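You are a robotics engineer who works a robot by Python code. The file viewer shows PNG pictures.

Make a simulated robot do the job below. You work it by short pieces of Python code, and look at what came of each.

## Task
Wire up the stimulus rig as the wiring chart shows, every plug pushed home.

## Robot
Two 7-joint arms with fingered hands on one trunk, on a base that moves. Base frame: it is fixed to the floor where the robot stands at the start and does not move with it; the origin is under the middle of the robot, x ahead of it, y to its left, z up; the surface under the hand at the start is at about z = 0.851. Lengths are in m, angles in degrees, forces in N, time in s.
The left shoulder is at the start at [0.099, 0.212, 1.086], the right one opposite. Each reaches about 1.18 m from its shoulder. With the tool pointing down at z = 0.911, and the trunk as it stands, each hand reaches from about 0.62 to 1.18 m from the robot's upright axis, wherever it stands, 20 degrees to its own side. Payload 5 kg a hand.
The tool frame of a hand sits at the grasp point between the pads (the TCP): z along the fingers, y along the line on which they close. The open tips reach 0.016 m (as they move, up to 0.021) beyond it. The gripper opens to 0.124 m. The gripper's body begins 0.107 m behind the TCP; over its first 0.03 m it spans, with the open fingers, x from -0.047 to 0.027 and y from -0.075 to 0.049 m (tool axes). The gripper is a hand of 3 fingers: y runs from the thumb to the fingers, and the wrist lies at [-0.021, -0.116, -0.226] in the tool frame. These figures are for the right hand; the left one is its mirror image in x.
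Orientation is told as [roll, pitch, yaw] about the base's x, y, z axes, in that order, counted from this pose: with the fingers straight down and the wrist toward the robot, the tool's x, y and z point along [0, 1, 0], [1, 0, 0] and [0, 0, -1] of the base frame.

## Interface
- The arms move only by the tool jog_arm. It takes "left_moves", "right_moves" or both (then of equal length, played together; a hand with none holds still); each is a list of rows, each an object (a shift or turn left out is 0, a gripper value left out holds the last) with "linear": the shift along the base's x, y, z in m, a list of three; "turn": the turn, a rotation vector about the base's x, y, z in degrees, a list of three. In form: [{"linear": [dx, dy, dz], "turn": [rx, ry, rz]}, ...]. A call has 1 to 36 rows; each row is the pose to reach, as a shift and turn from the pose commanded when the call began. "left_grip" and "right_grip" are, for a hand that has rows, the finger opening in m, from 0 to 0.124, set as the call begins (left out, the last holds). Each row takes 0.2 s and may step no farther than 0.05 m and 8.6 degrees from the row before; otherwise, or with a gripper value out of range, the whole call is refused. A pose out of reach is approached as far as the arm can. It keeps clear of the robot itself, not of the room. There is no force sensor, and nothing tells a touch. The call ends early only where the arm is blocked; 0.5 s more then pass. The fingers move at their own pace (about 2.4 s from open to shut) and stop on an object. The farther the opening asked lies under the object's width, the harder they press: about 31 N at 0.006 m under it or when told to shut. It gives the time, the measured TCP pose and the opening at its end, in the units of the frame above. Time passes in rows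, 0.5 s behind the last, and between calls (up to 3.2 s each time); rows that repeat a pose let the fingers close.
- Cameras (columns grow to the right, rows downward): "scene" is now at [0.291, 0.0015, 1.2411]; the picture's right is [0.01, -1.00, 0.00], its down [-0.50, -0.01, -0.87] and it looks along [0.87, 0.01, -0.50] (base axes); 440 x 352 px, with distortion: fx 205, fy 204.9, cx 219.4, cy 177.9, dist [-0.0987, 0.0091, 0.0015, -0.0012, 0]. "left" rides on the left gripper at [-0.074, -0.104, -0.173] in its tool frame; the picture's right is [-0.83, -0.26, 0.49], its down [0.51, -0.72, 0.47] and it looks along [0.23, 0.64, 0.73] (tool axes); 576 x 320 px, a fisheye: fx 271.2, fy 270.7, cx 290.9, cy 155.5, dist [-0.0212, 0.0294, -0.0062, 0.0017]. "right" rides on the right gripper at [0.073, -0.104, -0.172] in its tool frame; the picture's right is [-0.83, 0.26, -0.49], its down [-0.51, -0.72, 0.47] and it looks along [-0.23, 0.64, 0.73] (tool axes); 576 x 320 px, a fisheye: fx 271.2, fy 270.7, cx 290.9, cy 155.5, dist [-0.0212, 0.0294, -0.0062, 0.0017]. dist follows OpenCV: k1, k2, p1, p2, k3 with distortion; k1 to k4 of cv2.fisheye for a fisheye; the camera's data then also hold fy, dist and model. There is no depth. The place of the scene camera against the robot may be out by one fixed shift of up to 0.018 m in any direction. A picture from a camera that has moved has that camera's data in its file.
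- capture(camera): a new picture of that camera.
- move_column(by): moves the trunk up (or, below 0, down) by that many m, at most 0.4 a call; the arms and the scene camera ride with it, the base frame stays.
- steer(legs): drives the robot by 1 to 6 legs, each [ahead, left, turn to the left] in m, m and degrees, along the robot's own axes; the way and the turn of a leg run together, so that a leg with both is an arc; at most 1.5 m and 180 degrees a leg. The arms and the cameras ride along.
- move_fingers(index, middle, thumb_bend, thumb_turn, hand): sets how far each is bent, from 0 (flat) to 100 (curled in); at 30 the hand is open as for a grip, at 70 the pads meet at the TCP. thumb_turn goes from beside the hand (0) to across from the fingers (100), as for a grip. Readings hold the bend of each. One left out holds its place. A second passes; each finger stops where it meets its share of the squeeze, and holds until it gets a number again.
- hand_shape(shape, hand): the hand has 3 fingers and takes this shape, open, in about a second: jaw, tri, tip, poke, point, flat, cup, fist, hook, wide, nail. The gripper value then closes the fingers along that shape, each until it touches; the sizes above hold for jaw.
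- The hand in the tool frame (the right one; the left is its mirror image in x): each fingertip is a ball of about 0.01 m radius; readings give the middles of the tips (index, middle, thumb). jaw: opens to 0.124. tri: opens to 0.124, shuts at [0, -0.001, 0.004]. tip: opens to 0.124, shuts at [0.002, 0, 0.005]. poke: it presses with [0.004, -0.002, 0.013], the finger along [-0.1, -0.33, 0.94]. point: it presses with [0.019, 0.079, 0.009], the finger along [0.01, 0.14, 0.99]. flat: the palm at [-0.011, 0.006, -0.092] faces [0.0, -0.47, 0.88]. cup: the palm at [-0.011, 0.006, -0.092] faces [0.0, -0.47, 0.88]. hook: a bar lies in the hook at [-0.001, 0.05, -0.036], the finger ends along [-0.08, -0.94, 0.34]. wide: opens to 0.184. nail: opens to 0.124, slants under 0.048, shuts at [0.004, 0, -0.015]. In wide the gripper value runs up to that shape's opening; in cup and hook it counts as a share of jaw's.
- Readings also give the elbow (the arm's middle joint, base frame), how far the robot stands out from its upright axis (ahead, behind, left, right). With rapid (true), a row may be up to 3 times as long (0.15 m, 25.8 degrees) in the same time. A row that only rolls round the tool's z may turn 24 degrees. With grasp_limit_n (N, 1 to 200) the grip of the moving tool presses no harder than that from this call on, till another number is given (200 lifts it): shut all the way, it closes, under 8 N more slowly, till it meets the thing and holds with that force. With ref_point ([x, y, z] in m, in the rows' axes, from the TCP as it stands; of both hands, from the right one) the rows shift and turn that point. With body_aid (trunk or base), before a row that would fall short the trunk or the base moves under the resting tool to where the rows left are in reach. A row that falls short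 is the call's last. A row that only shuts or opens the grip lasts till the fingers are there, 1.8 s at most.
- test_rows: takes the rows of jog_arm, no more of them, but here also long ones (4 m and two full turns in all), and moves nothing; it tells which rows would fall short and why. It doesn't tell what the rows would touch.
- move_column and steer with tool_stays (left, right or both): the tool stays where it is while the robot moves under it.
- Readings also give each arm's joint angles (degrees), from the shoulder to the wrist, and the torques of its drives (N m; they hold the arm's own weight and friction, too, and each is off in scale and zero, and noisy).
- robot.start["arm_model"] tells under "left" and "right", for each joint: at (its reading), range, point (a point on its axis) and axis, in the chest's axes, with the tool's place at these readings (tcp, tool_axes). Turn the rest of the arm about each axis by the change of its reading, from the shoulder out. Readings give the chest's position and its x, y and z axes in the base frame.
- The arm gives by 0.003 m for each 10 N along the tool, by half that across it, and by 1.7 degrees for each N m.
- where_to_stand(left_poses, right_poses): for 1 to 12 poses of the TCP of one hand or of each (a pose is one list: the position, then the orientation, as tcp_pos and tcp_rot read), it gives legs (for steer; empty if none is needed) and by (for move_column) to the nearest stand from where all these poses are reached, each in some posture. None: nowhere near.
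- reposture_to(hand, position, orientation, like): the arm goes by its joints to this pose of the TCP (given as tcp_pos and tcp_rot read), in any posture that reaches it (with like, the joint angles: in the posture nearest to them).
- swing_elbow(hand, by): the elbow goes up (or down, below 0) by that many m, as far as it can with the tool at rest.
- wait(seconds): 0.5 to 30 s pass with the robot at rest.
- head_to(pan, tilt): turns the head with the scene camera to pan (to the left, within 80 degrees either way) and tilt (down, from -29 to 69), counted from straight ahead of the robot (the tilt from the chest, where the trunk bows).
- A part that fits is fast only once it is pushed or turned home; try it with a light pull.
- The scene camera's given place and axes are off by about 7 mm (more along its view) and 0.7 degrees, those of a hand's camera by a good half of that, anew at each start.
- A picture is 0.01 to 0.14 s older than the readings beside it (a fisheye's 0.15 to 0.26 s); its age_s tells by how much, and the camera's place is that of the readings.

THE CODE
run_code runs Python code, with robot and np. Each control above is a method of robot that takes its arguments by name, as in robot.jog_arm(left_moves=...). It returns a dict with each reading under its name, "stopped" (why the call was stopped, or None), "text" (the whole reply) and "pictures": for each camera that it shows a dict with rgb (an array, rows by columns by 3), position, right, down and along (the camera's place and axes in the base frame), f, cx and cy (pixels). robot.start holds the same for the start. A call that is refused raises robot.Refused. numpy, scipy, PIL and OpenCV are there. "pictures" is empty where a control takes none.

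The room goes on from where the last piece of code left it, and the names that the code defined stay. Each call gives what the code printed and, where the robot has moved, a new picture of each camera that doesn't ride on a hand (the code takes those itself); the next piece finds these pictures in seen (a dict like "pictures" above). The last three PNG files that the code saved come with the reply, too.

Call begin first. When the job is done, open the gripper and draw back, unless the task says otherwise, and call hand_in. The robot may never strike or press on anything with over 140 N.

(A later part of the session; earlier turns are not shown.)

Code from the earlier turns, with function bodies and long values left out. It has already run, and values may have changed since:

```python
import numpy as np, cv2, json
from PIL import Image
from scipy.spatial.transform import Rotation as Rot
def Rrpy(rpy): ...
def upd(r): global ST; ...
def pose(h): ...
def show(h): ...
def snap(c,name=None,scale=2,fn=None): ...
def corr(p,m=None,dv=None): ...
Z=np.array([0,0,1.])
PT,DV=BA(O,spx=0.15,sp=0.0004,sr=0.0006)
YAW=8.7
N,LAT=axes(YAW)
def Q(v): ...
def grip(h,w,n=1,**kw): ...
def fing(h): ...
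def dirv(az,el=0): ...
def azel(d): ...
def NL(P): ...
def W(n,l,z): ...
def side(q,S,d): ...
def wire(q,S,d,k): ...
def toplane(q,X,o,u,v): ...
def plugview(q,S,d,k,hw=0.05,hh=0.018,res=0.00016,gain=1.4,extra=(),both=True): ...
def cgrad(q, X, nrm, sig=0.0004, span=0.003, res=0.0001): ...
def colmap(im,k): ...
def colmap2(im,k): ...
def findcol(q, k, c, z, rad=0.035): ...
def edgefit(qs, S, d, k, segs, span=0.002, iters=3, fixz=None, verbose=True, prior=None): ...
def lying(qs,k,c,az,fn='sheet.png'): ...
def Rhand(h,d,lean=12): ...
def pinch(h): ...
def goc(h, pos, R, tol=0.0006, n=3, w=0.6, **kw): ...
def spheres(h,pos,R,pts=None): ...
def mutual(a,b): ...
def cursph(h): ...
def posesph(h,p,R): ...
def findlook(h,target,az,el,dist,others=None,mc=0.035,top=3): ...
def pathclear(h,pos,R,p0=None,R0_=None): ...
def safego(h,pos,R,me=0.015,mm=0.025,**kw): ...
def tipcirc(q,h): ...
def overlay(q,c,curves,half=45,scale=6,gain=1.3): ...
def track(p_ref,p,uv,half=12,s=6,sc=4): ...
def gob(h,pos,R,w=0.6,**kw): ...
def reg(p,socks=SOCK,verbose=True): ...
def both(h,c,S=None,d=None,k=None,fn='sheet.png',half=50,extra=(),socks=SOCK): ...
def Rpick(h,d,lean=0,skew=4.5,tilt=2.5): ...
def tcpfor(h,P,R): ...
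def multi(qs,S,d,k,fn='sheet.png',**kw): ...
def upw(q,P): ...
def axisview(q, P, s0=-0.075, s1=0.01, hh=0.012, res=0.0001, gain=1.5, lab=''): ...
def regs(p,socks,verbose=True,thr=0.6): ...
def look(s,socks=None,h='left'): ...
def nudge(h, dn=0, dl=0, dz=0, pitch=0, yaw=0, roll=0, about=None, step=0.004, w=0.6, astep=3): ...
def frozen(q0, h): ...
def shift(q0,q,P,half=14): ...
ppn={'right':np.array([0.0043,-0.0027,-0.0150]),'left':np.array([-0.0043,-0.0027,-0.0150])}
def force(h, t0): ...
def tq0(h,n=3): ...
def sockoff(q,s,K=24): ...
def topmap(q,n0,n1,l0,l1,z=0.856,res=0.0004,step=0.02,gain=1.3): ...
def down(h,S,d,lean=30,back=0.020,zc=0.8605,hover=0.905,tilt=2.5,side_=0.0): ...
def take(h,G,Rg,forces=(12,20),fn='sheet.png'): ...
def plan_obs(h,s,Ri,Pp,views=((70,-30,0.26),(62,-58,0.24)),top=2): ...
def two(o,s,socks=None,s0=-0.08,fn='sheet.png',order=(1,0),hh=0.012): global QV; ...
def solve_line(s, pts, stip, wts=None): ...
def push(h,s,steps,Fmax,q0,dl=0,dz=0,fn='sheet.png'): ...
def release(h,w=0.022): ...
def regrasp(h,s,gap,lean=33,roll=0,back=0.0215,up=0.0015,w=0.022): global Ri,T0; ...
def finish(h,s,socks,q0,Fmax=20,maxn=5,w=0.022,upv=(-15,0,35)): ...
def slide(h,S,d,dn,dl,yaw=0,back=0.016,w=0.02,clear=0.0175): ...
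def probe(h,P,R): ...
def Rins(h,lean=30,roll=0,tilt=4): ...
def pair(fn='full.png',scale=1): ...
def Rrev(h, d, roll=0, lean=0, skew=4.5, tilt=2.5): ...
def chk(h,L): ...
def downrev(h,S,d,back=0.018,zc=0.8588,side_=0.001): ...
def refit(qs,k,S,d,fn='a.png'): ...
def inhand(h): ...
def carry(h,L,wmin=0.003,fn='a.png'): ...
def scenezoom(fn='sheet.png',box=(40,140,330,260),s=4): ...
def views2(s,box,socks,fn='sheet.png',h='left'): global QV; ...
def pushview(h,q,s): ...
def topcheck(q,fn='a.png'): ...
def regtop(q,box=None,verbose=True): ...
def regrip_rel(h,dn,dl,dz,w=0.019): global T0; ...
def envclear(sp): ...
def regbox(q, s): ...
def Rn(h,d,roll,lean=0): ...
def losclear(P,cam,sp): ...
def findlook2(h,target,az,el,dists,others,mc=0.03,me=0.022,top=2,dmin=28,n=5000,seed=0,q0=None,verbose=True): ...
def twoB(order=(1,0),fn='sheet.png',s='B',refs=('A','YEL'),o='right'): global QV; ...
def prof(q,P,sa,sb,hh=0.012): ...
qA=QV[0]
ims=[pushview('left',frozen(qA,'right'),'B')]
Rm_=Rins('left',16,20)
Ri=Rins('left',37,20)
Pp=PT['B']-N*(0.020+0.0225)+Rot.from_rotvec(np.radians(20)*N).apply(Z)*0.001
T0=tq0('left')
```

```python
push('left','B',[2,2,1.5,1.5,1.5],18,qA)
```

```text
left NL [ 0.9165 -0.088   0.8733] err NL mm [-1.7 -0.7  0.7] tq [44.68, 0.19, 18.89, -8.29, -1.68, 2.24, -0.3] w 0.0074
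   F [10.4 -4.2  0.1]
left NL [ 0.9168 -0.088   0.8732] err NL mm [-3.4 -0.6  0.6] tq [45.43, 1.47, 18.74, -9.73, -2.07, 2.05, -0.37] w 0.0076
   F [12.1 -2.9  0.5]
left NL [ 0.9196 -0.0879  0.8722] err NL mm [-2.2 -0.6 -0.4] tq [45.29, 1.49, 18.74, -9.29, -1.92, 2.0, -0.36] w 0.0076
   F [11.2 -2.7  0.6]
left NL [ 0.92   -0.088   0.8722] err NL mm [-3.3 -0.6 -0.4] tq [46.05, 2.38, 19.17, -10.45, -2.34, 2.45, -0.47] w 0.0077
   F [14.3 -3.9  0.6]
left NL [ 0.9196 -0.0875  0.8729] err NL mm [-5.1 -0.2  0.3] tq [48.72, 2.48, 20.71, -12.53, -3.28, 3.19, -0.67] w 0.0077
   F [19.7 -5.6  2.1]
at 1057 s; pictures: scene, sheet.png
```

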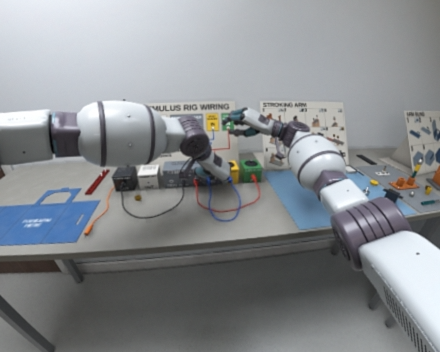

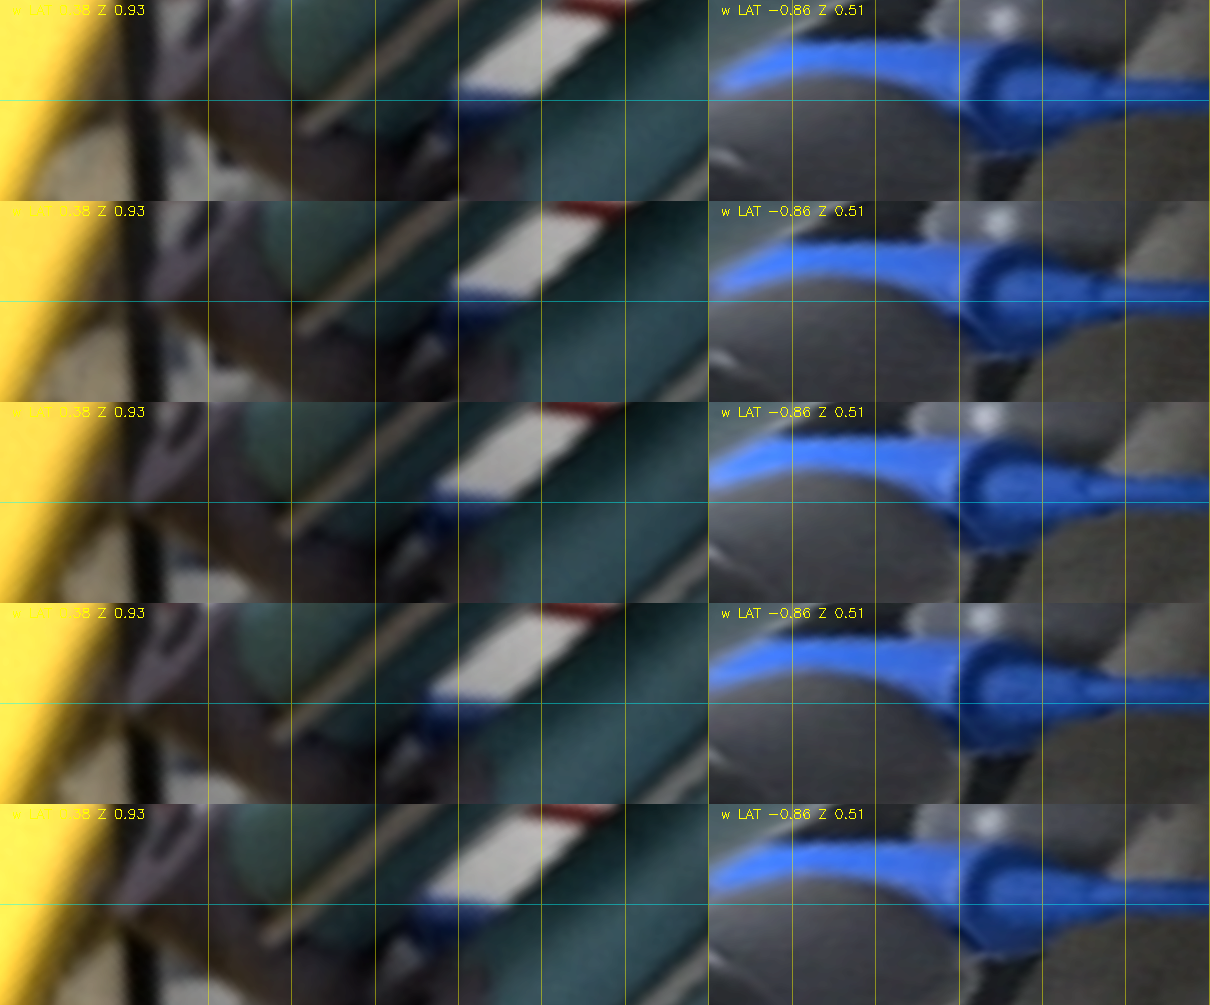

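```python
nudge('left',-3,step=0.002); print(force('left',T0))
nudge('left',-2,step=0.002); print(force('left',T0))
release('left',0.021)
nudge('left',-4,0,4,step=0.002)
nudge('left',-20,0,40,step=0.006)
nudge('left',-30,0,20,step=0.01)
twoB(order=(0,))
qo=regtop(corr(snap('left',scale=0)))
Image.fromarray(np.hstack([axisview(qo,PT[x],s0=-0.04,gain=2.0,lab=x) for x in ('B','A','YEL')])).save('a.png')
```

```text
left NL [ 0.9194 -0.0874  0.873 ] err NL mm [-2.4 -0.   0.4] tq [45.46, 1.31, 18.78, -10.16, -2.13, 2.2, -0.44] w 0.0075
[13.1 -3.4  0.1]
left NL [ 0.9183 -0.0874  0.8732] err NL mm [-1.4 -0.1  0.6] tq [44.27, 0.94, 18.2, -8.2, -1.5, 1.66, -0.31] w 0.0071
[ 8.6 -2.   0.2]
left nail w 0.0218 bend [72.0, 91.0, 50.0, 100.0] tips [[-0.0053, 0.0216, -0.0153], [0.013, -0.003, -0.0535], [-0.003, -0.0212, -0.017]]
left NL [ 0.9186 -0.0885  0.8758] err NL mm [ 2.8 -1.1 -0.8] tq [42.05, -0.07, 17.33, -4.19, -0.17, 0.85, 0.03] w 0.0218
left NL [ 0.8958 -0.0867  0.9159] err NL mm [ 0.   0.7 -0.7] tq [41.31, -0.5, 17.43, -4.56, -0.23, 0.84, 0.06] w 0.0218
left NL [ 0.8677 -0.0856  0.9362] err NL mm [ 2.   1.7 -0.4] tq [39.61, -0.6, 17.39, -5.44, -0.27, 0.73, 0.07] w 0.0218
  no top marks
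at 1069 s; pictures: scene, sheet.png, full.png, a.png
```

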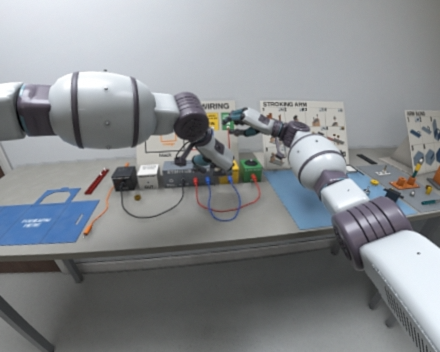

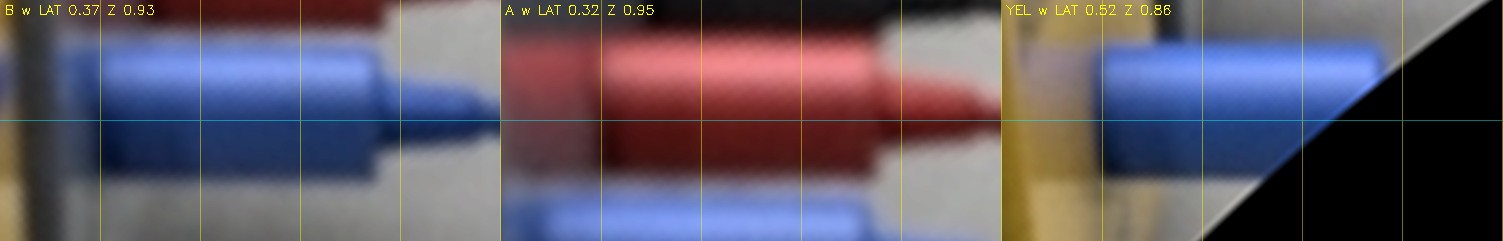

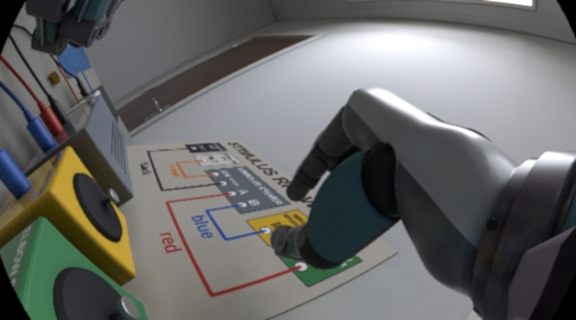

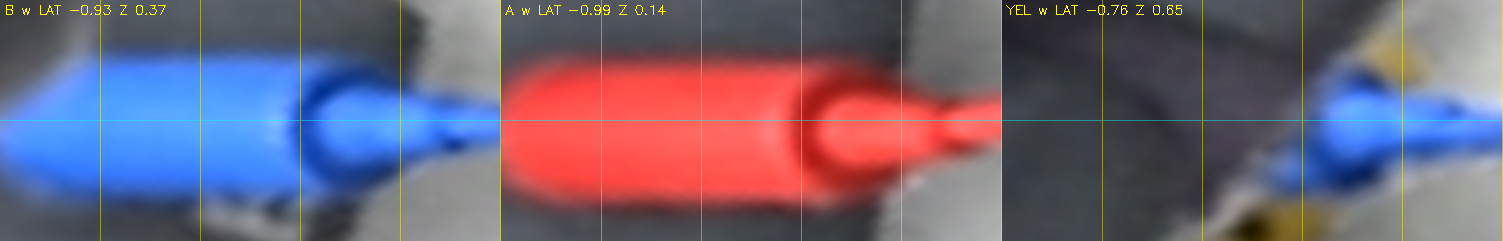

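```python
safego('right',W(0.93,-0.25,1.06),[-10,-40,60],quiet=True)
safego('left',W(0.85,-0.04,1.0),Rn('left',N,0,10),quiet=True)
Rl=Rn('left',N,0,0)
L=[(W(0.85,0.15,1.02),Rl),(W(0.95,0.17,1.03),Rl)]
chk('left',L)
for p,R in L: print(pathclear('left',p,R))
safego('left',*L[0],quiet=True); upd(robot.wait(seconds=1))
q1=regtop(corr(snap('left',scale=0)))
print(NL(q1['position']))
Image.fromarray(q1['rgb']).resize((1152,640),Image.LANCZOS).save('full.png')
Image.fromarray(topmap(q1,0.64,1.2,-0.05,0.45,res=0.0005)).save('sheet.png')
```

```text
[0.85 0.15 1.02] [ -0.  -2. -77.] err 0.0000 [134.  53. -90.  80. 125. -73. -52.] elbow [0.4055 0.572  1.1713]
[0.95 0.17 1.03] [ -0.  -2. -77.] err 0.0001 [133.  41. -89.  54. 127. -81. -64.] elbow [0.4725 0.4994 1.1779]
every row is in reach
[ 0.0884  0.1434 -0.    ]
[ 0.0746  0.1409 -0.    ]
  top [('PWR', -1)] shift l,z mm [-0.4   0.01] res [0.]
[0.7748 0.2581 1.1862]
at 1077 s; pictures: scene, full.png, sheet.png
```

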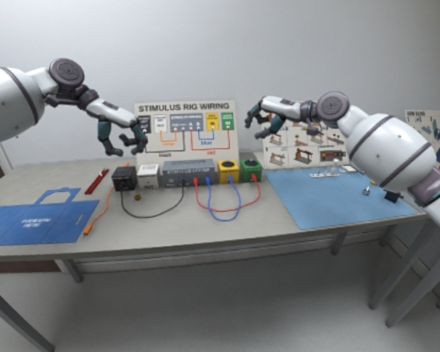

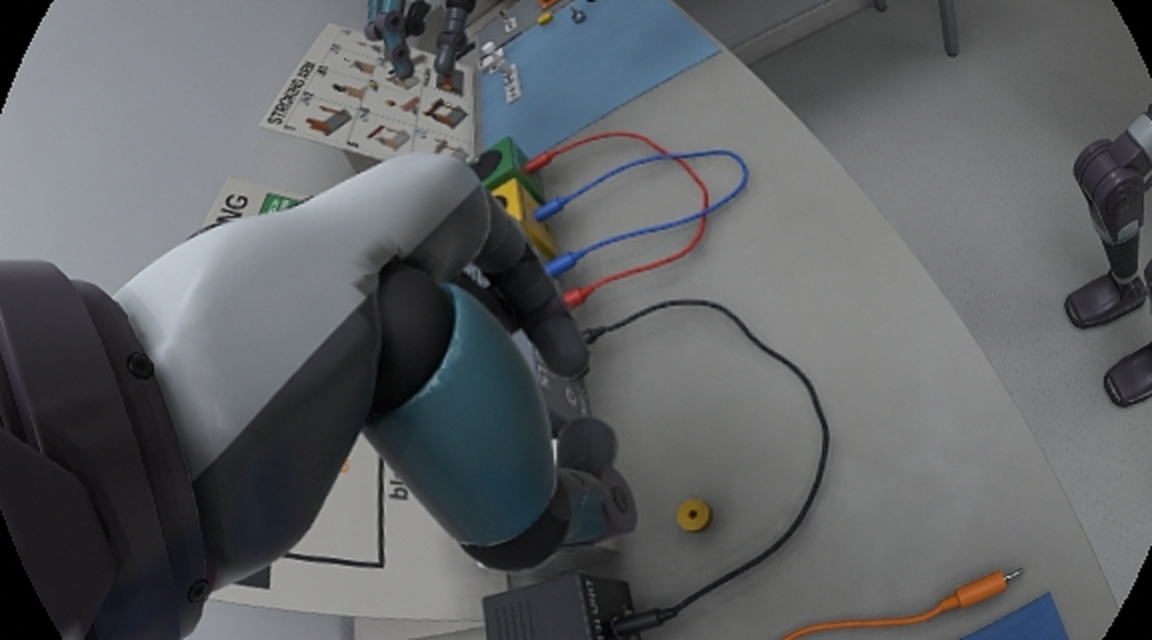

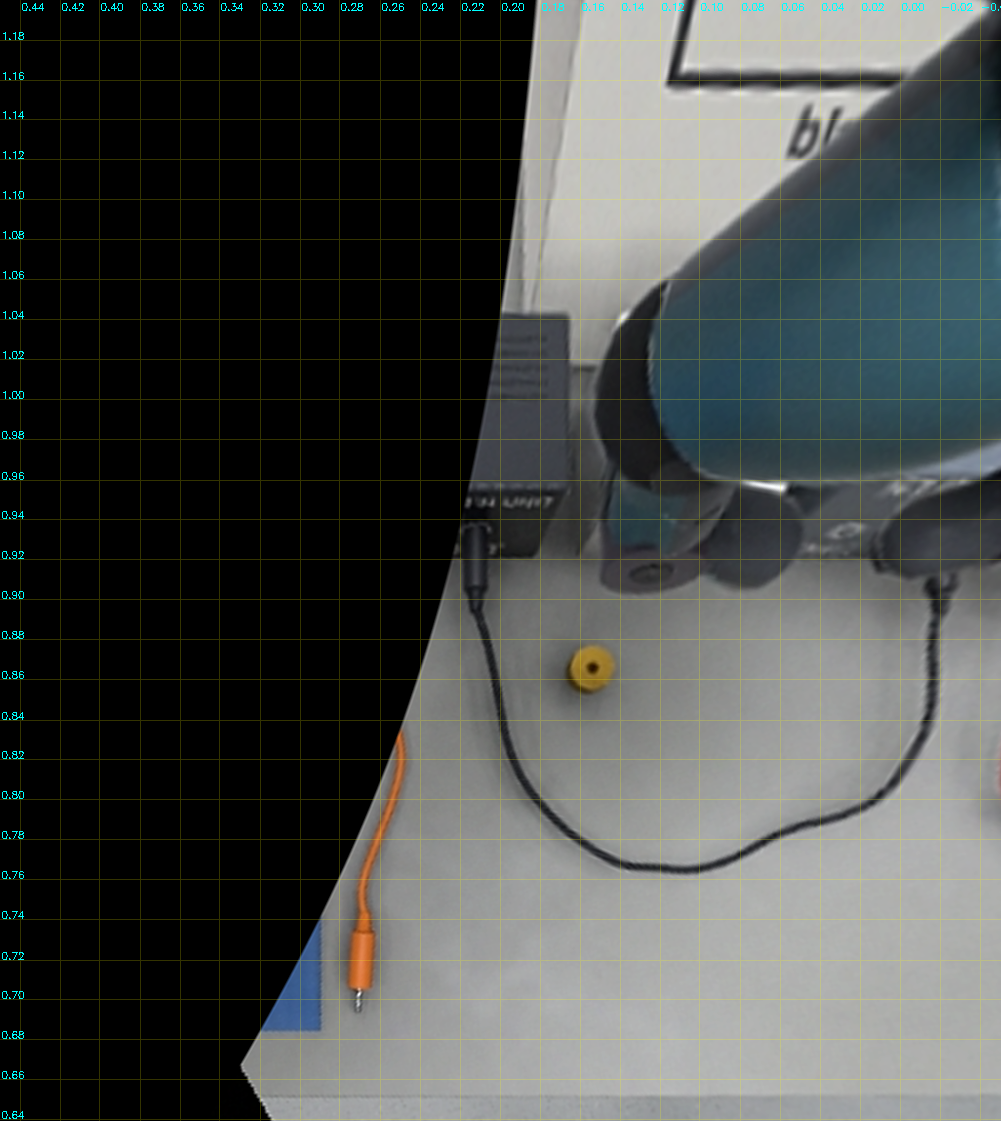

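```python
L=[(W(0.90,0.22,1.02),Rrpy([0,-10,-20])),(W(1.02,0.24,0.99),Rrpy([0,0,-10]))]
chk('left',L)
for p,R in L: print(pathclear('left',p,R))
safego('left',*L[0],quiet=True); upd(robot.wait(seconds=1))
q1=regtop(corr(snap('left',scale=0)))
safego('left',*L[1],quiet=True); upd(robot.wait(seconds=1))
q2=regtop(corr(snap('left',scale=0)))
print(NL(q1['position']),NL(q2['position']))
Image.fromarray(np.hstack([q1['rgb'],q2['rgb']])).save('full.png')
Image.fromarray(np.hstack([topmap(q,0.64,1.24,0.1,0.45,res=0.0005) for q in (q1,q2)])).save('sheet.png')
```

```text
[0.9  0.22 1.02] [  0. -10. -20.] err 0.0000 [138.  64. -95.  96.  85. -50.  15.] elbow [0.3282 0.6269 1.1702]
[1.02 0.24 0.99] [  0.   0. -10.] err 0.0001 [135.  48. -97.  67.  90. -58.  11.] elbow [0.4341 0.5437 1.1805]
every row is in reach
[ 0.0808  0.312  -0.    ]
[ 0.0385  0.311  -0.    ]
  top [('DRV', 1), ('DRV', -1), ('WHT', 1), ('WHT', -1)] shift l,z mm [-0.77 -1.34] res [-0.29 -0.09 -0.59  0.97]
  top [('DRV', 1), ('DRV', -1), ('WHT', 1), ('WHT', -1), ('PWR', 1), ('PWR', -1)] shift l,z mm [0.17 0.09] res [-0.29  0.06  0.05  0.33  0.08 -0.24]
[0.7503 0.2239 1.1722] [0.8974 0.2073 1.162 ]
at 1083 s; pictures: scene, full.png, sheet.png
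```

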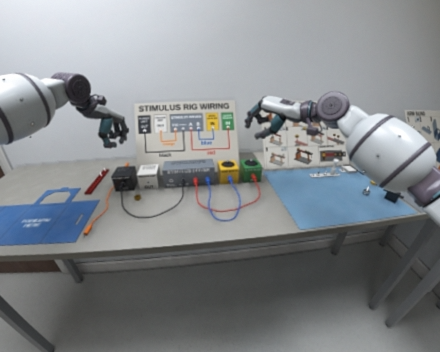

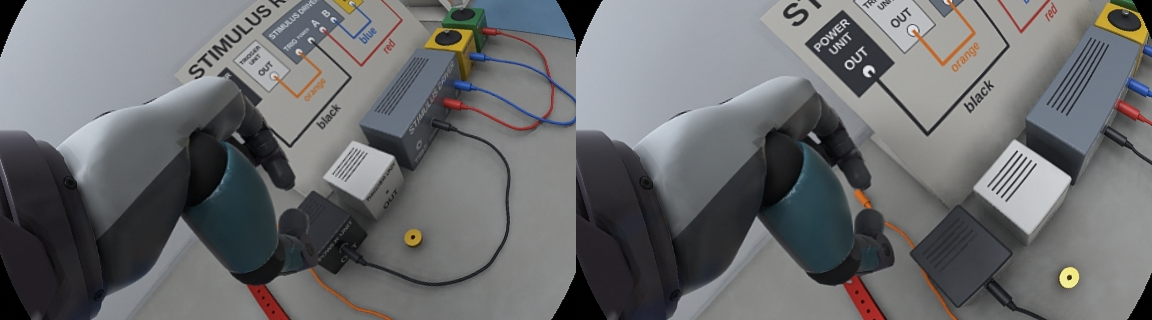

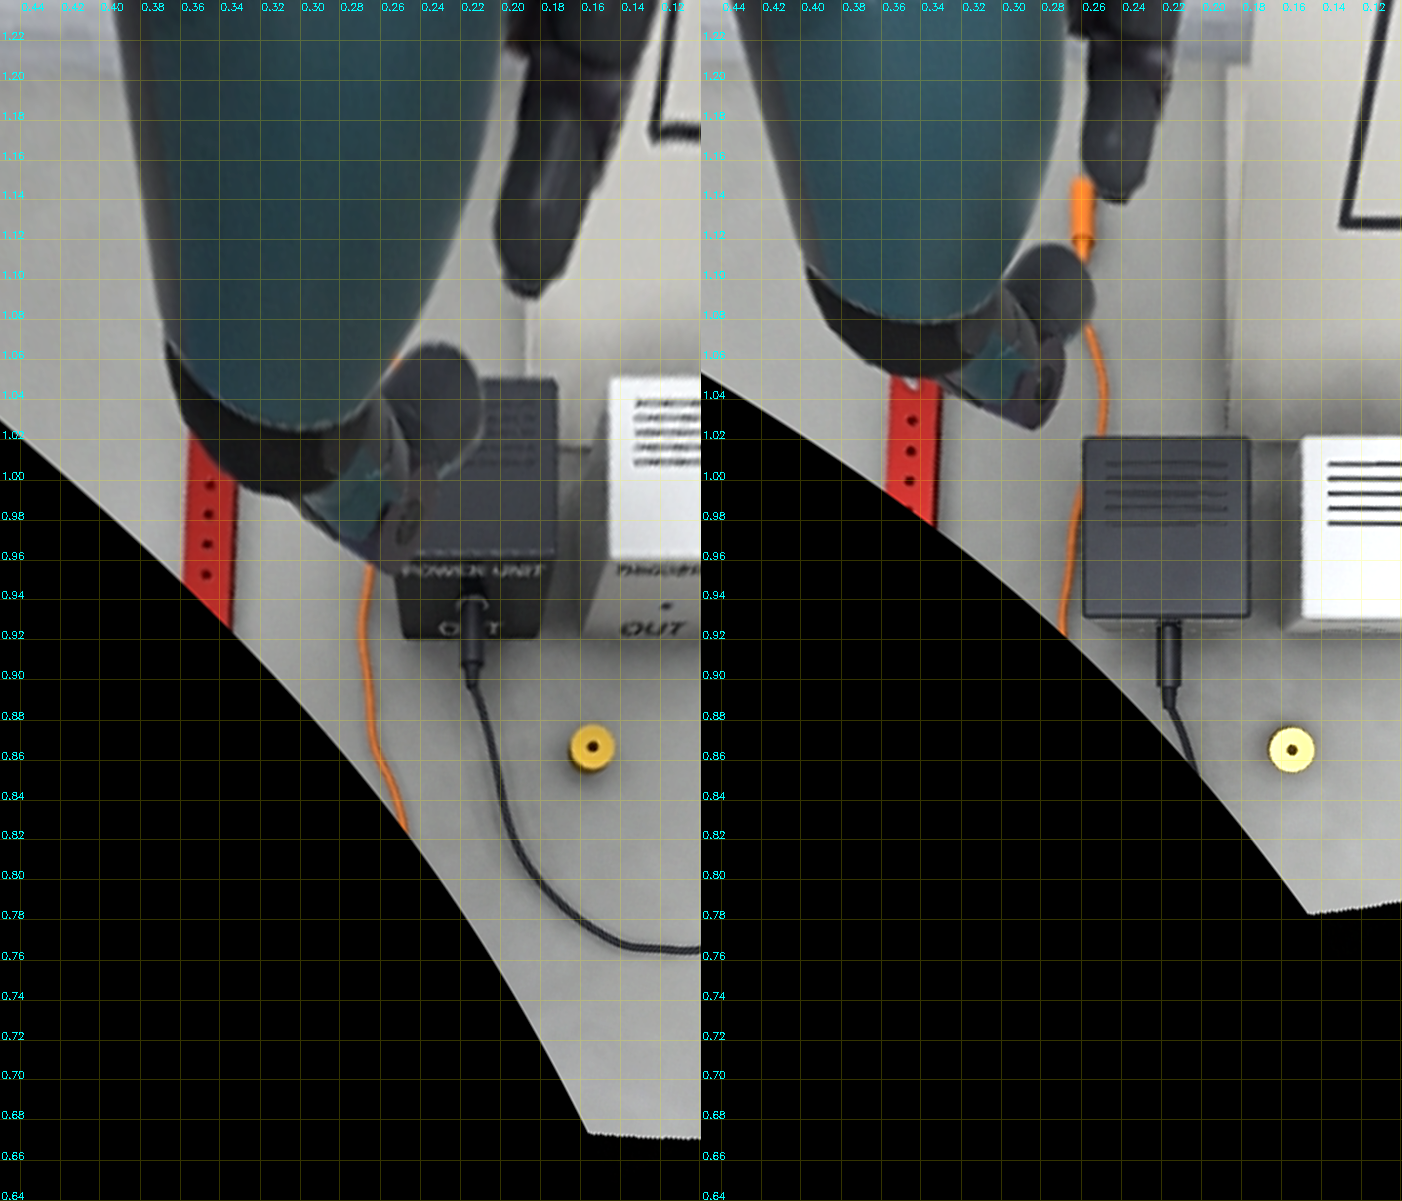

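```python
safego('left',W(0.90,0.25,1.02),Rrpy([0,0,-40]),quiet=True)
Rg=Rrev('left',-N)
safego('left',W(0.74,0.255,0.96),Rg,quiet=True); upd(robot.wait(seconds=1))
q1=corr(snap('left',scale=0)); show('left')
Image.fromarray(q1['rgb']).resize((1152,640),Image.LANCZOS).save('full.png')
S,d=lying([q1],'orange',W(0.72,0.269,0.8555),YAW+180)
print(NL(S),azel(d)[0]-YAW)
path=[(W(0.72,0.24,0.858),180),(W(0.68,0.20,0.89),215),(W(0.665,0.10,0.89),260),(W(0.68,0.0,0.89),280),(W(0.74,-0.01,0.90),320),(W(0.80,0.03,0.90),350),(W(0.87,0.044,0.88),360)]
chk('left',[(tcpfor('left',P,Rrev('left',dirv(YAW+a))),Rrev('left',dirv(YAW+a))) for P,a in path])
```

```text
left pos [0.6911, 0.3627, 0.9597] rot [0.1, -2.6, -76.7] w 0.0218 q [119.7, 71.5, -77.3, 98.4, 120.4, -72.9, -52.4] t 1087.3
S [0.6584 0.3754 0.8557] NL [0.7076 0.2715 0.8557] az,el [-175.6    0. ] [(-0.0065, np.float64(0.0)), (-0.014, np.float64(0.0)), (-0.0215, np.float64(0.1)), ('end', 0, np.float64(-0.6)), ('end', -0.028, np.float64(-0.5))]
[0.7076 0.2715 0.8557] -184.30210638782978
[0.7245 0.237  0.8431] [ -0.  -2. -77.] err 0.0001 [112.  72. -81. 101. 117. -62. -56.] elbow [0.2704 0.6557 1.0859]
[0.6854 0.2001 0.8751] [  0.  -2. -42.] err 0.0000 [116.  79. -85. 122.  87. -49.   1.] elbow [0.2192 0.6741 1.1062]
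[0.6687 0.104  0.8751] [-0. -3.  3.] err 0.0000 [117.  63. -85. 134.  48. -81.  77.] elbow [0.3378 0.6225 1.0897]
[0.6822 0.005  0.8751] [ 0. -2. 23.] err 0.0001 [ 117.   43.  -85.  127.   47. -103.  101.] elbow [0.4628 0.5122 1.0738]
[ 0.7384 -0.0048  0.8851] [ 0. -2. 63.] err 0.0000 [ 128.   31.  -96.  108.   65. -115.  135.] elbow [0.5208 0.4251 1.1427]
[0.796  0.0337 0.8851] [ 0. -2. 93.] err 0.0001 [ 134.   26. -105.   90.   81. -115.  153.] elbow [0.531  0.3935 1.1843]
[0.8655 0.047  0.8651] [ -0.  -2. 103.] err 0.0002 [ 131.   22. -106.   73.   81. -114.  150.] elbow [0.5467 0.3574 1.1642]
every row is in reach
at 1087 s; pictures: scene, full.png, sheet.png
```

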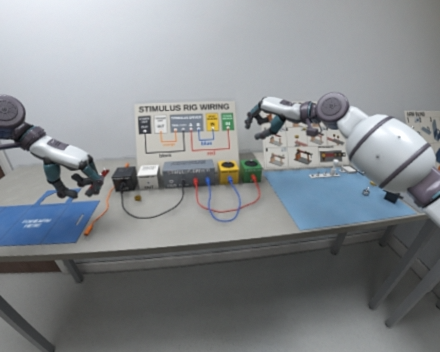

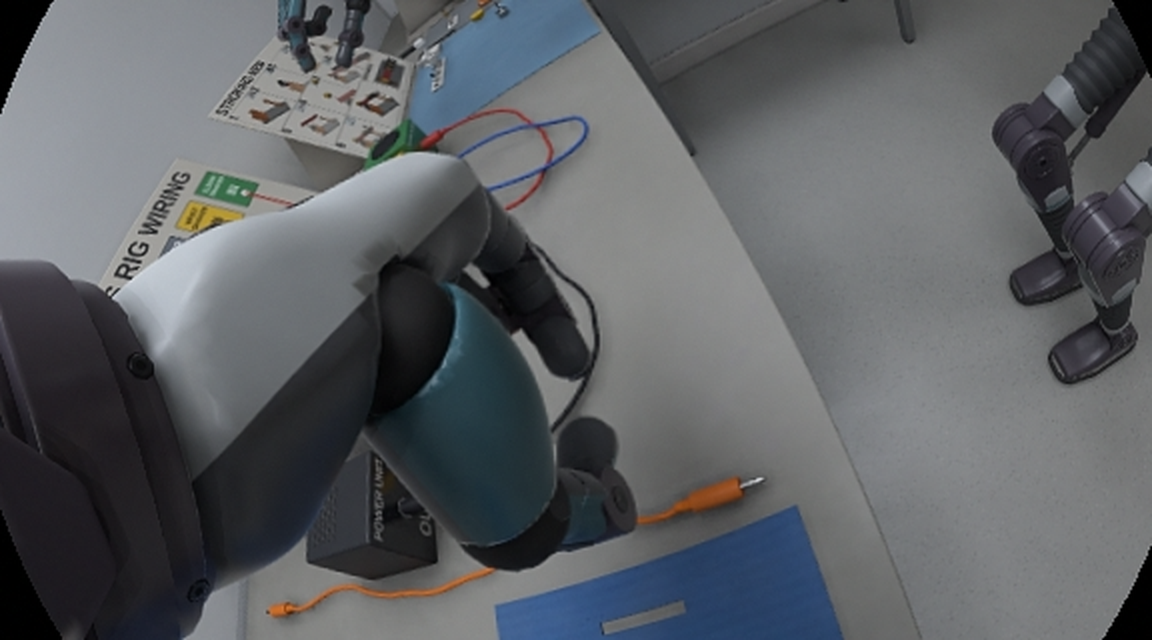

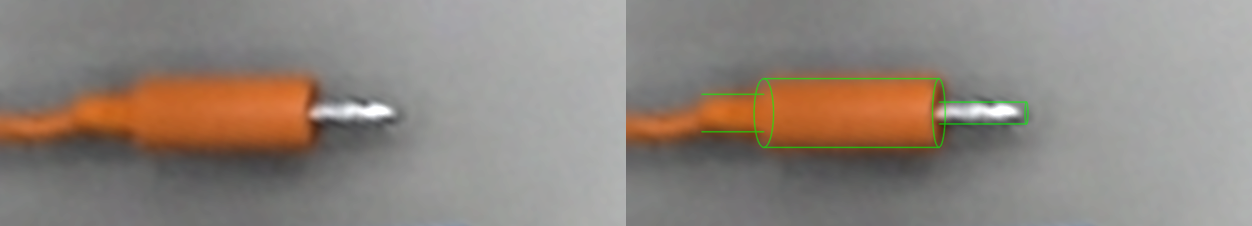

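```python
S2=S-0.028*d
slide('left',S2,-d,0,-30,yaw=8,back=0.014,clear=0.016)
upd(robot.hand_shape(shape='nail',hand='left')); release('left',0.021)
Rg=Rrev('left',dirv(YAW+184))
safego('left',W(0.735,0.225,0.935),Rg,quiet=True); upd(robot.wait(seconds=1))
q1=corr(snap('left',scale=0)); show('left')
Image.fromarray(q1['rgb']).resize((1152,640),Image.LANCZOS).save('full.png')
S,d=lying([q1],'orange',W(0.72,0.24,0.8555),YAW+184)
print(NL(S),azel(d)[0]-YAW)
```

```text
left tip w 0.0205 bend [63.0, 93.0, 64.0, 100.0] tips [[-0.0014, 0.0185, 0.0052], [0.0128, -0.0035, -0.0571], [-0.0002, -0.0216, 0.0025]]
left NL [0.7213 0.2668 0.8996] err mm [-0.2  0.5 -0.4] deg [ 0.  -0.1  0. ] tq [25.94, 6.99, 17.36, -0.57, 1.27, 0.41, 0.1]
left NL [0.7235 0.2657 0.8709] err mm [ 2.1 -0.2 -1.1] deg [ 0.  -0.1  0. ] tq [25.43, 7.1, 17.37, -0.53, 1.28, 0.36, 0.07]
left NL [0.7245 0.2669 0.8691] err mm [2.9 1.1 1.6] deg [ 0.2 -0.1  0. ] tq [23.77, 6.79, 15.39, -0.45, 0.95, 0.27, 0.02]
left tip w 0.009 bend [69.0, 98.0, 68.0, 100.0] tips [[-0.0035, 0.0118, 0.0047], [0.0127, -0.004, -0.0663], [-0.0001, -0.0134, 0.003]]
left NL [0.7222 0.2362 0.8682] err NL mm [ 0.7 -0.   0.2] tq [24.92, 7.56, 17.16, -0.47, 1.23, 0.61, 0.07] w 0.0093
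left tip w 0.0093 bend [69.0, 98.0, 68.0, 100.0] tips [[-0.0024, 0.011, 0.0041], [0.0127, -0.004, -0.0663], [0.0003, -0.0119, 0.0023]]
left tip w 0.0252 bend [60.0, 93.0, 62.0, 100.0] tips [[-0.0022, 0.0232, 0.0046], [0.0142, -0.0041, -0.0567], [0.0, -0.0241, 0.004]]
left NL [0.7233 0.2357 0.9027] err NL mm [ 1.8 -0.5 -0.3] tq [25.1, 4.77, 17.35, -0.95, 1.15, 0.65, 0.06] w 0.0252
left nail w 0.0221 bend [72.0, 93.0, 50.0, 100.0] tips [[-0.0055, 0.0216, -0.0139], [0.013, -0.0038, -0.056], [-0.0032, -0.0223, -0.0164]]
left pos [0.6949, 0.3317, 0.9357] rot [0.0, -2.4, -73.0] w 0.0221 q [119.9, 70.8, -79.4, 101.7, 117.3, -67.6, -46.3] t 1113.7
S [0.6638 0.339  0.8557] NL [0.7074 0.2347 0.8557] az,el [-167.3    0. ] [(-0.0065, np.float64(-0.1)), (-0.014, np.float64(0.1)), (-0.0215, np.float64(0.0)), ('end', 0, np.float64(-0.5)), ('end', -0.028, np.float64(-0.5))]
[0.7074 0.2347 0.8557] -175.97384002345163
at 1114 s; pictures: scene, full.png, sheet.png
```

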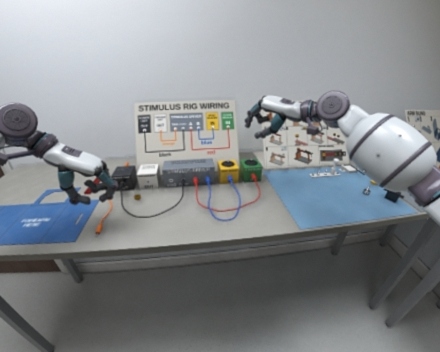

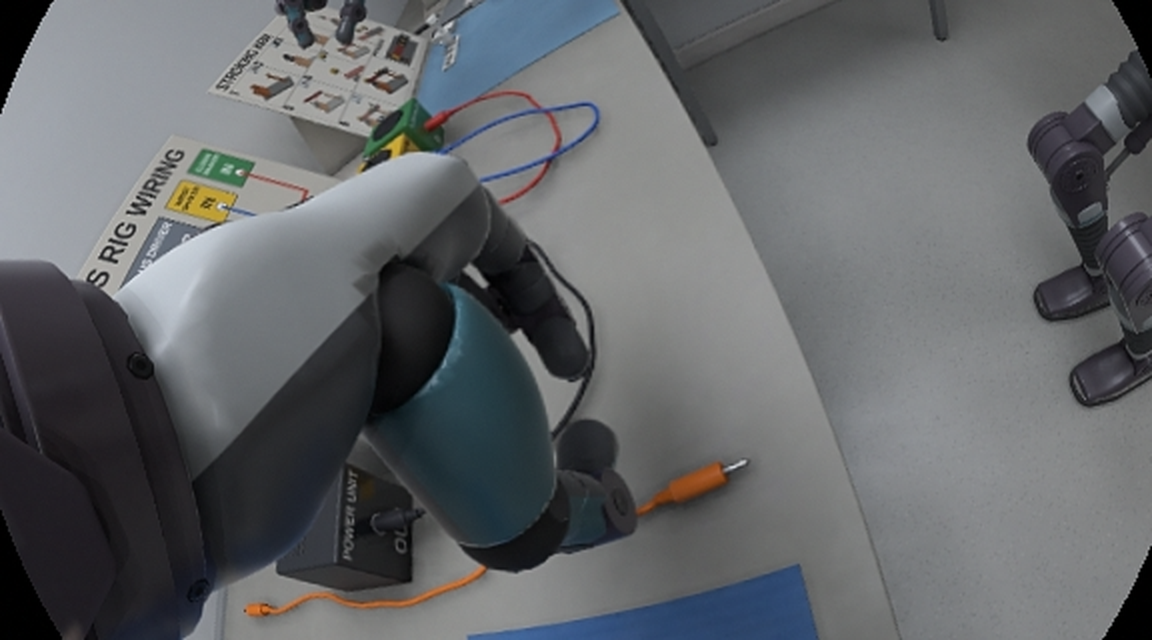

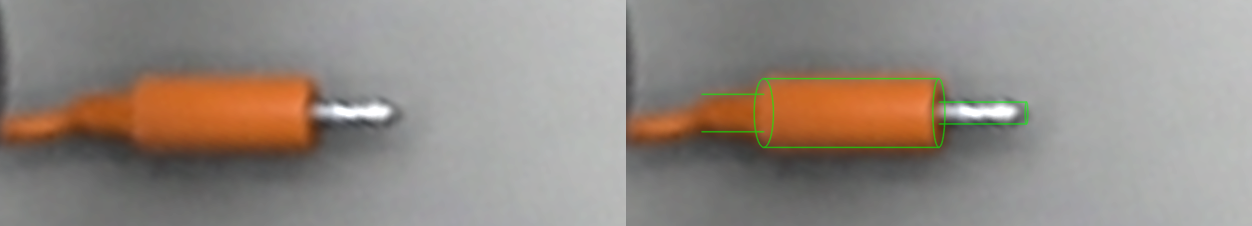

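```python
G,Rg=downrev('left',S,d,back=0.018,zc=0.858)
q=corr(snap('left',scale=0))
Image.fromarray(overlay(q,S-0.018*d,[(tipcirc(q,'left'),(255,255,0)),(wire(q,S,d,'orange'),(0,255,0))],50,7)).save('sheet.png')
p,R=pose('left'); print('pinch',NL(p+R@ppn['left']),'G',NL(G))
```

```text
left NL [0.7318 0.231  0.8708] err mm [ 1.7 -1.1  0.7] deg [ 0.1  0.  -0.2] tq [26.27, 6.41, 17.44, -0.41, 1.11, 0.63, 0.07]
left NL [0.7323 0.2314 0.8524] err mm [ 2.2 -0.6 -0.7] deg [ 0.1  0.  -0.2] tq [26.02, 8.08, 17.5, -0.32, 1.12, 0.59, 0.07]
left NL [0.7311 0.2311 0.8472] err mm [ 1.  -1.1  0.1] deg [ 0.1  0.  -0.2] tq [26.17, 8.68, 17.41, -0.15, 1.12, 0.6, 0.06]
   F [-0.1  0.4  0.5]
left NL [0.7313 0.2312 0.8447] err mm [ 1.2 -0.9 -0.4] deg [ 0.1  0.  -0.2] tq [25.37, 8.69, 17.36, -0.23, 1.13, 0.61, 0.06]
   F [-0.1  0.2  0.1]
left NL [0.7313 0.2315 0.8445] err mm [ 1.2 -0.6  1.4] deg [ 0.1  0.  -0.2] tq [24.17, 7.26, 15.69, 0.09, 0.97, 0.39, 0.06]
   F [-0.6 -0.7 -3.1]
left nail w 0.0218 bend [72.0, 93.0, 50.0, 100.0] tips [[-0.0046, 0.0213, -0.014], [0.013, -0.0038, -0.056], [-0.0027, -0.021, -0.0163]]
pinch [0.7266 0.2342 0.8594] G [0.7255 0.235  0.8557]
at 1122 s; pictures: scene, sheet.png
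```

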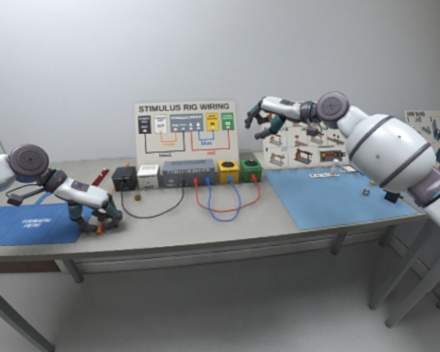

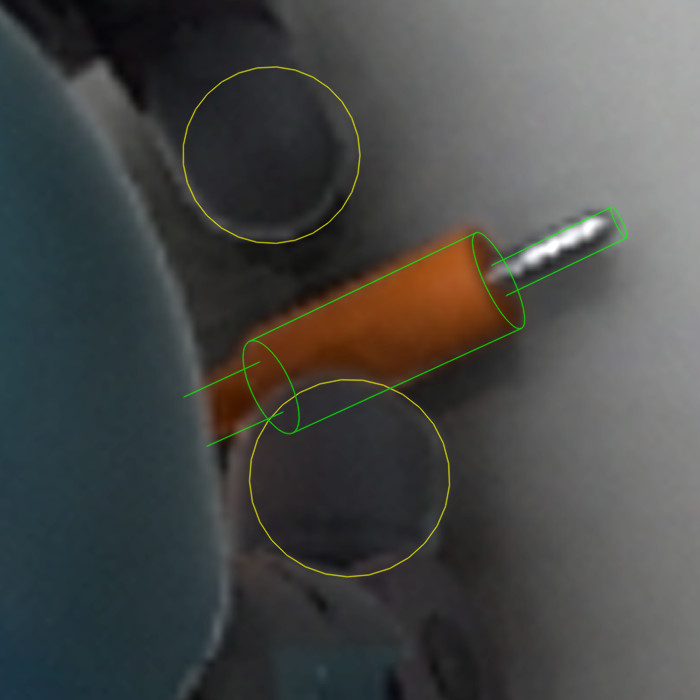

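```python
take('left',G,Rg,forces=(9,))
```

```text
left nail w 0.0064 bend [75.0, 100.0, 50.0, 100.0] tips [[-0.0062, 0.0111, -0.0153], [0.0123, -0.0048, -0.0693], [-0.0026, -0.0147, -0.0169]]
left NL [0.7322 0.2322 0.8531] err mm [ 1.9  0.2 -1. ] deg [ 0.1  0.  -0.2] tq [25.91, 7.87, 17.52, -0.26, 1.16, 0.64, 0.07]
left nail w 0.0059 bend [74.0, 100.0, 50.0, 100.0] tips [[-0.0059, 0.0126, -0.014], [0.0123, -0.0048, -0.0693], [-0.0027, -0.015, -0.0162]]
left nail w 0.004 bend [75.0, 100.0, 50.0, 100.0] tips [[-0.006, 0.0116, -0.0132], [0.012, -0.0028, -0.0713], [-0.0033, -0.0152, -0.0156]]
left NL [0.7324 0.2318 0.8703] err mm [ 2.2 -0.2 -0.8] deg [ 0.1  0.  -0.2] tq [25.62, 7.1, 17.57, -0.4, 1.09, 0.64, 0.04]
left nail w 0.004 bend [75.0, 100.0, 50.0, 100.0] tips [[-0.006, 0.0116, -0.0132], [0.012, -0.0028, -0.0713], [-0.0033, -0.0152, -0.0156]]
at 1129 s; pictures: scene, sheet.png
```

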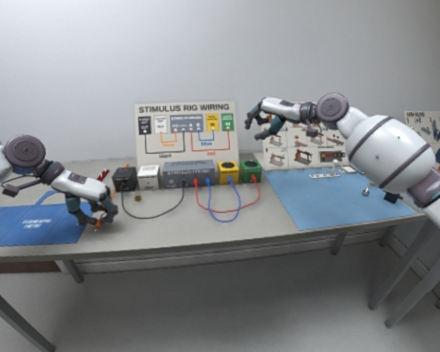

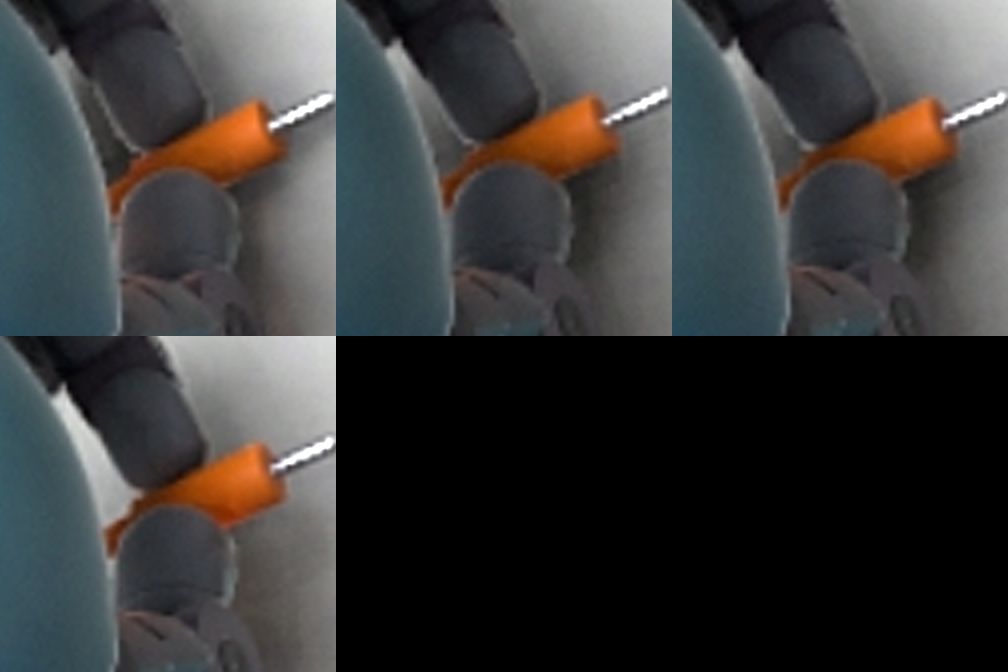

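```python
def RV(a,roll=0): return Rrev('left',dirv(YAW+a),roll)
carry('left',[(W(0.69,0.222,0.885),RV(195)),(W(0.668,0.185,0.885),RV(220)),(W(0.66,0.13,0.885),RV(245))],wmin=0.002)
scenezoom('sheet.png',box=(60,140,280,260),s=5)
```

```text
left NL [0.6975 0.2206 0.8701] err mm [ 2.2  0.7 -0. ] deg [-0.2  0.2 -0.3] tq [22.74, 7.09, 17.1, -0.6, 0.94, 0.86, 0.07]
   w 0.0037 [112.9, 76.8, -81.1, 111.9, 107.9, -54.5, -34.1]
left NL [0.6736 0.1853 0.8697] err mm [ 0.2 -0.2 -0.4] deg [ 0.1  0.  -0.2] tq [20.44, 7.83, 16.26, -0.53, 0.18, 1.26, 0.02]
   w 0.0037 [112.8, 78.3, -81.7, 124.9, 78.6, -50.1, 12.4]
left NL [0.6662 0.1326 0.8699] err mm [ 1.6 -0.1 -0.2] deg [-0.3 -0.3 -0.2] tq [22.42, 6.36, 15.42, -0.14, -0.62, 0.83, 0.05]
   w 0.0037 [114.2, 71.0, -83.5, 133.0, 53.0, -65.5, 57.1]
at 1136 s; pictures: scene, a.png, sheet.png
```

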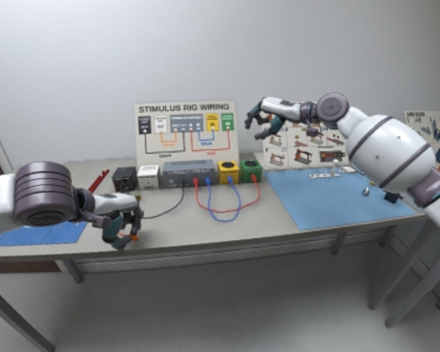

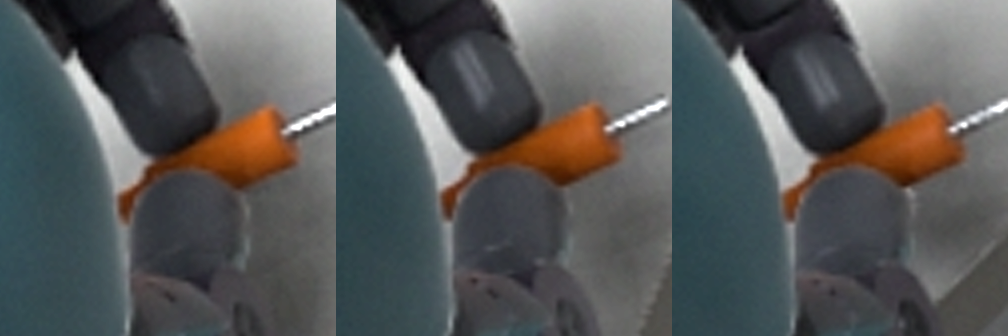

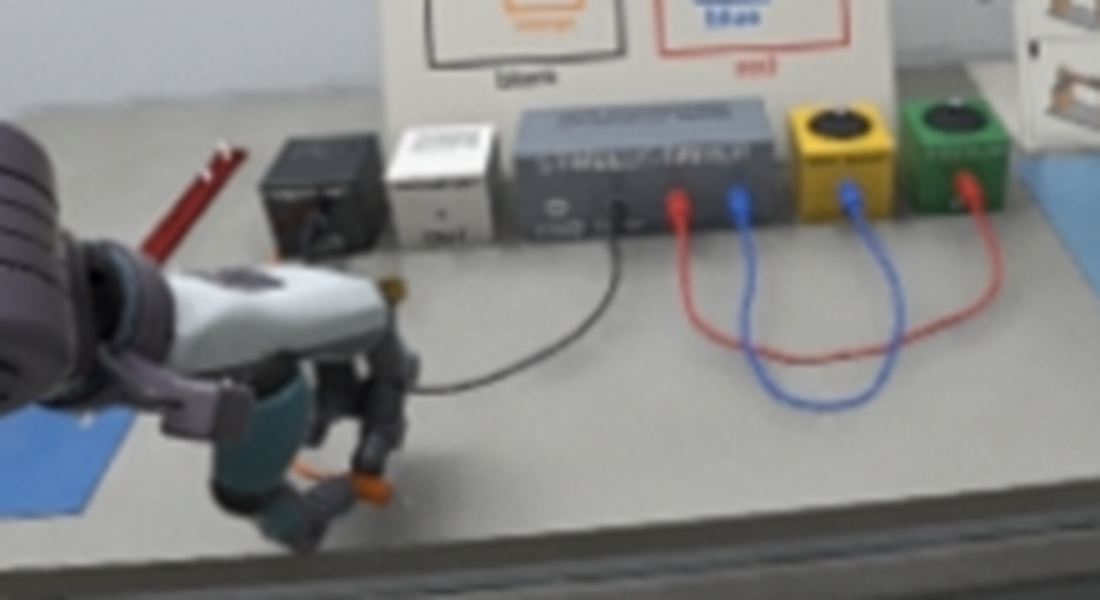

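```python
oth=[cursph('left')]+[posesph('left',tcpfor('left',P,R),R) for P,R in [(W(0.66,0.05,0.885),RV(265)),(W(0.68,0.0,0.89),RV(290))]]
o=findlook2('right',W(0.88,0.21,0.86),YAW+80,-42,[0.36,0.40,0.44],oth,mc=0.05,me=0.04,dmin=70,top=3)
print([pathclear('right',*x) for x in o])
safego('right',*o[0],quiet=True); upd(robot.wait(seconds=1))
def watch(fn='sheet.png',n0=0.62,n1=1.1,l0=-0.05,l1=0.36):
    q=regtop(corr(snap('right',scale=0)),verbose=False)
    Image.fromarray(q['rgb']).resize((1152,640),Image.LANCZOS).save('full.png')
    Image.fromarray(topmap(q,n0,n1,l0,l1,res=0.0005)).save(fn); return q
q=watch()
```

```text
[ -4. -35.  67.] [0.989 0.212 1.02 ] d 0.36 pix [ 84. 194.] clear 0.068 0.055 [112.   9. -60.  57.  97. -40. -38.]
   [-12. -32.  72.] [0.994 0.207 1.023] d 0.36 pix [ 80. 163.] clear 0.071 0.056 [113.   9. -61.  58.  94. -41. -40.]
   [ -9. -24.  68.] [0.992 0.189 0.993] d 0.36 pix [ 99. 134.] clear 0.044 0.060 [115.  10. -66.  57.  91. -45. -33.]
[array([ 0.0676,  0.2036, -0.    ]), array([ 0.0706,  0.2037, -0.    ]), array([ 0.0438,  0.2037, -0.    ])]
at 1141 s; pictures: scene, full.png, sheet.png
```

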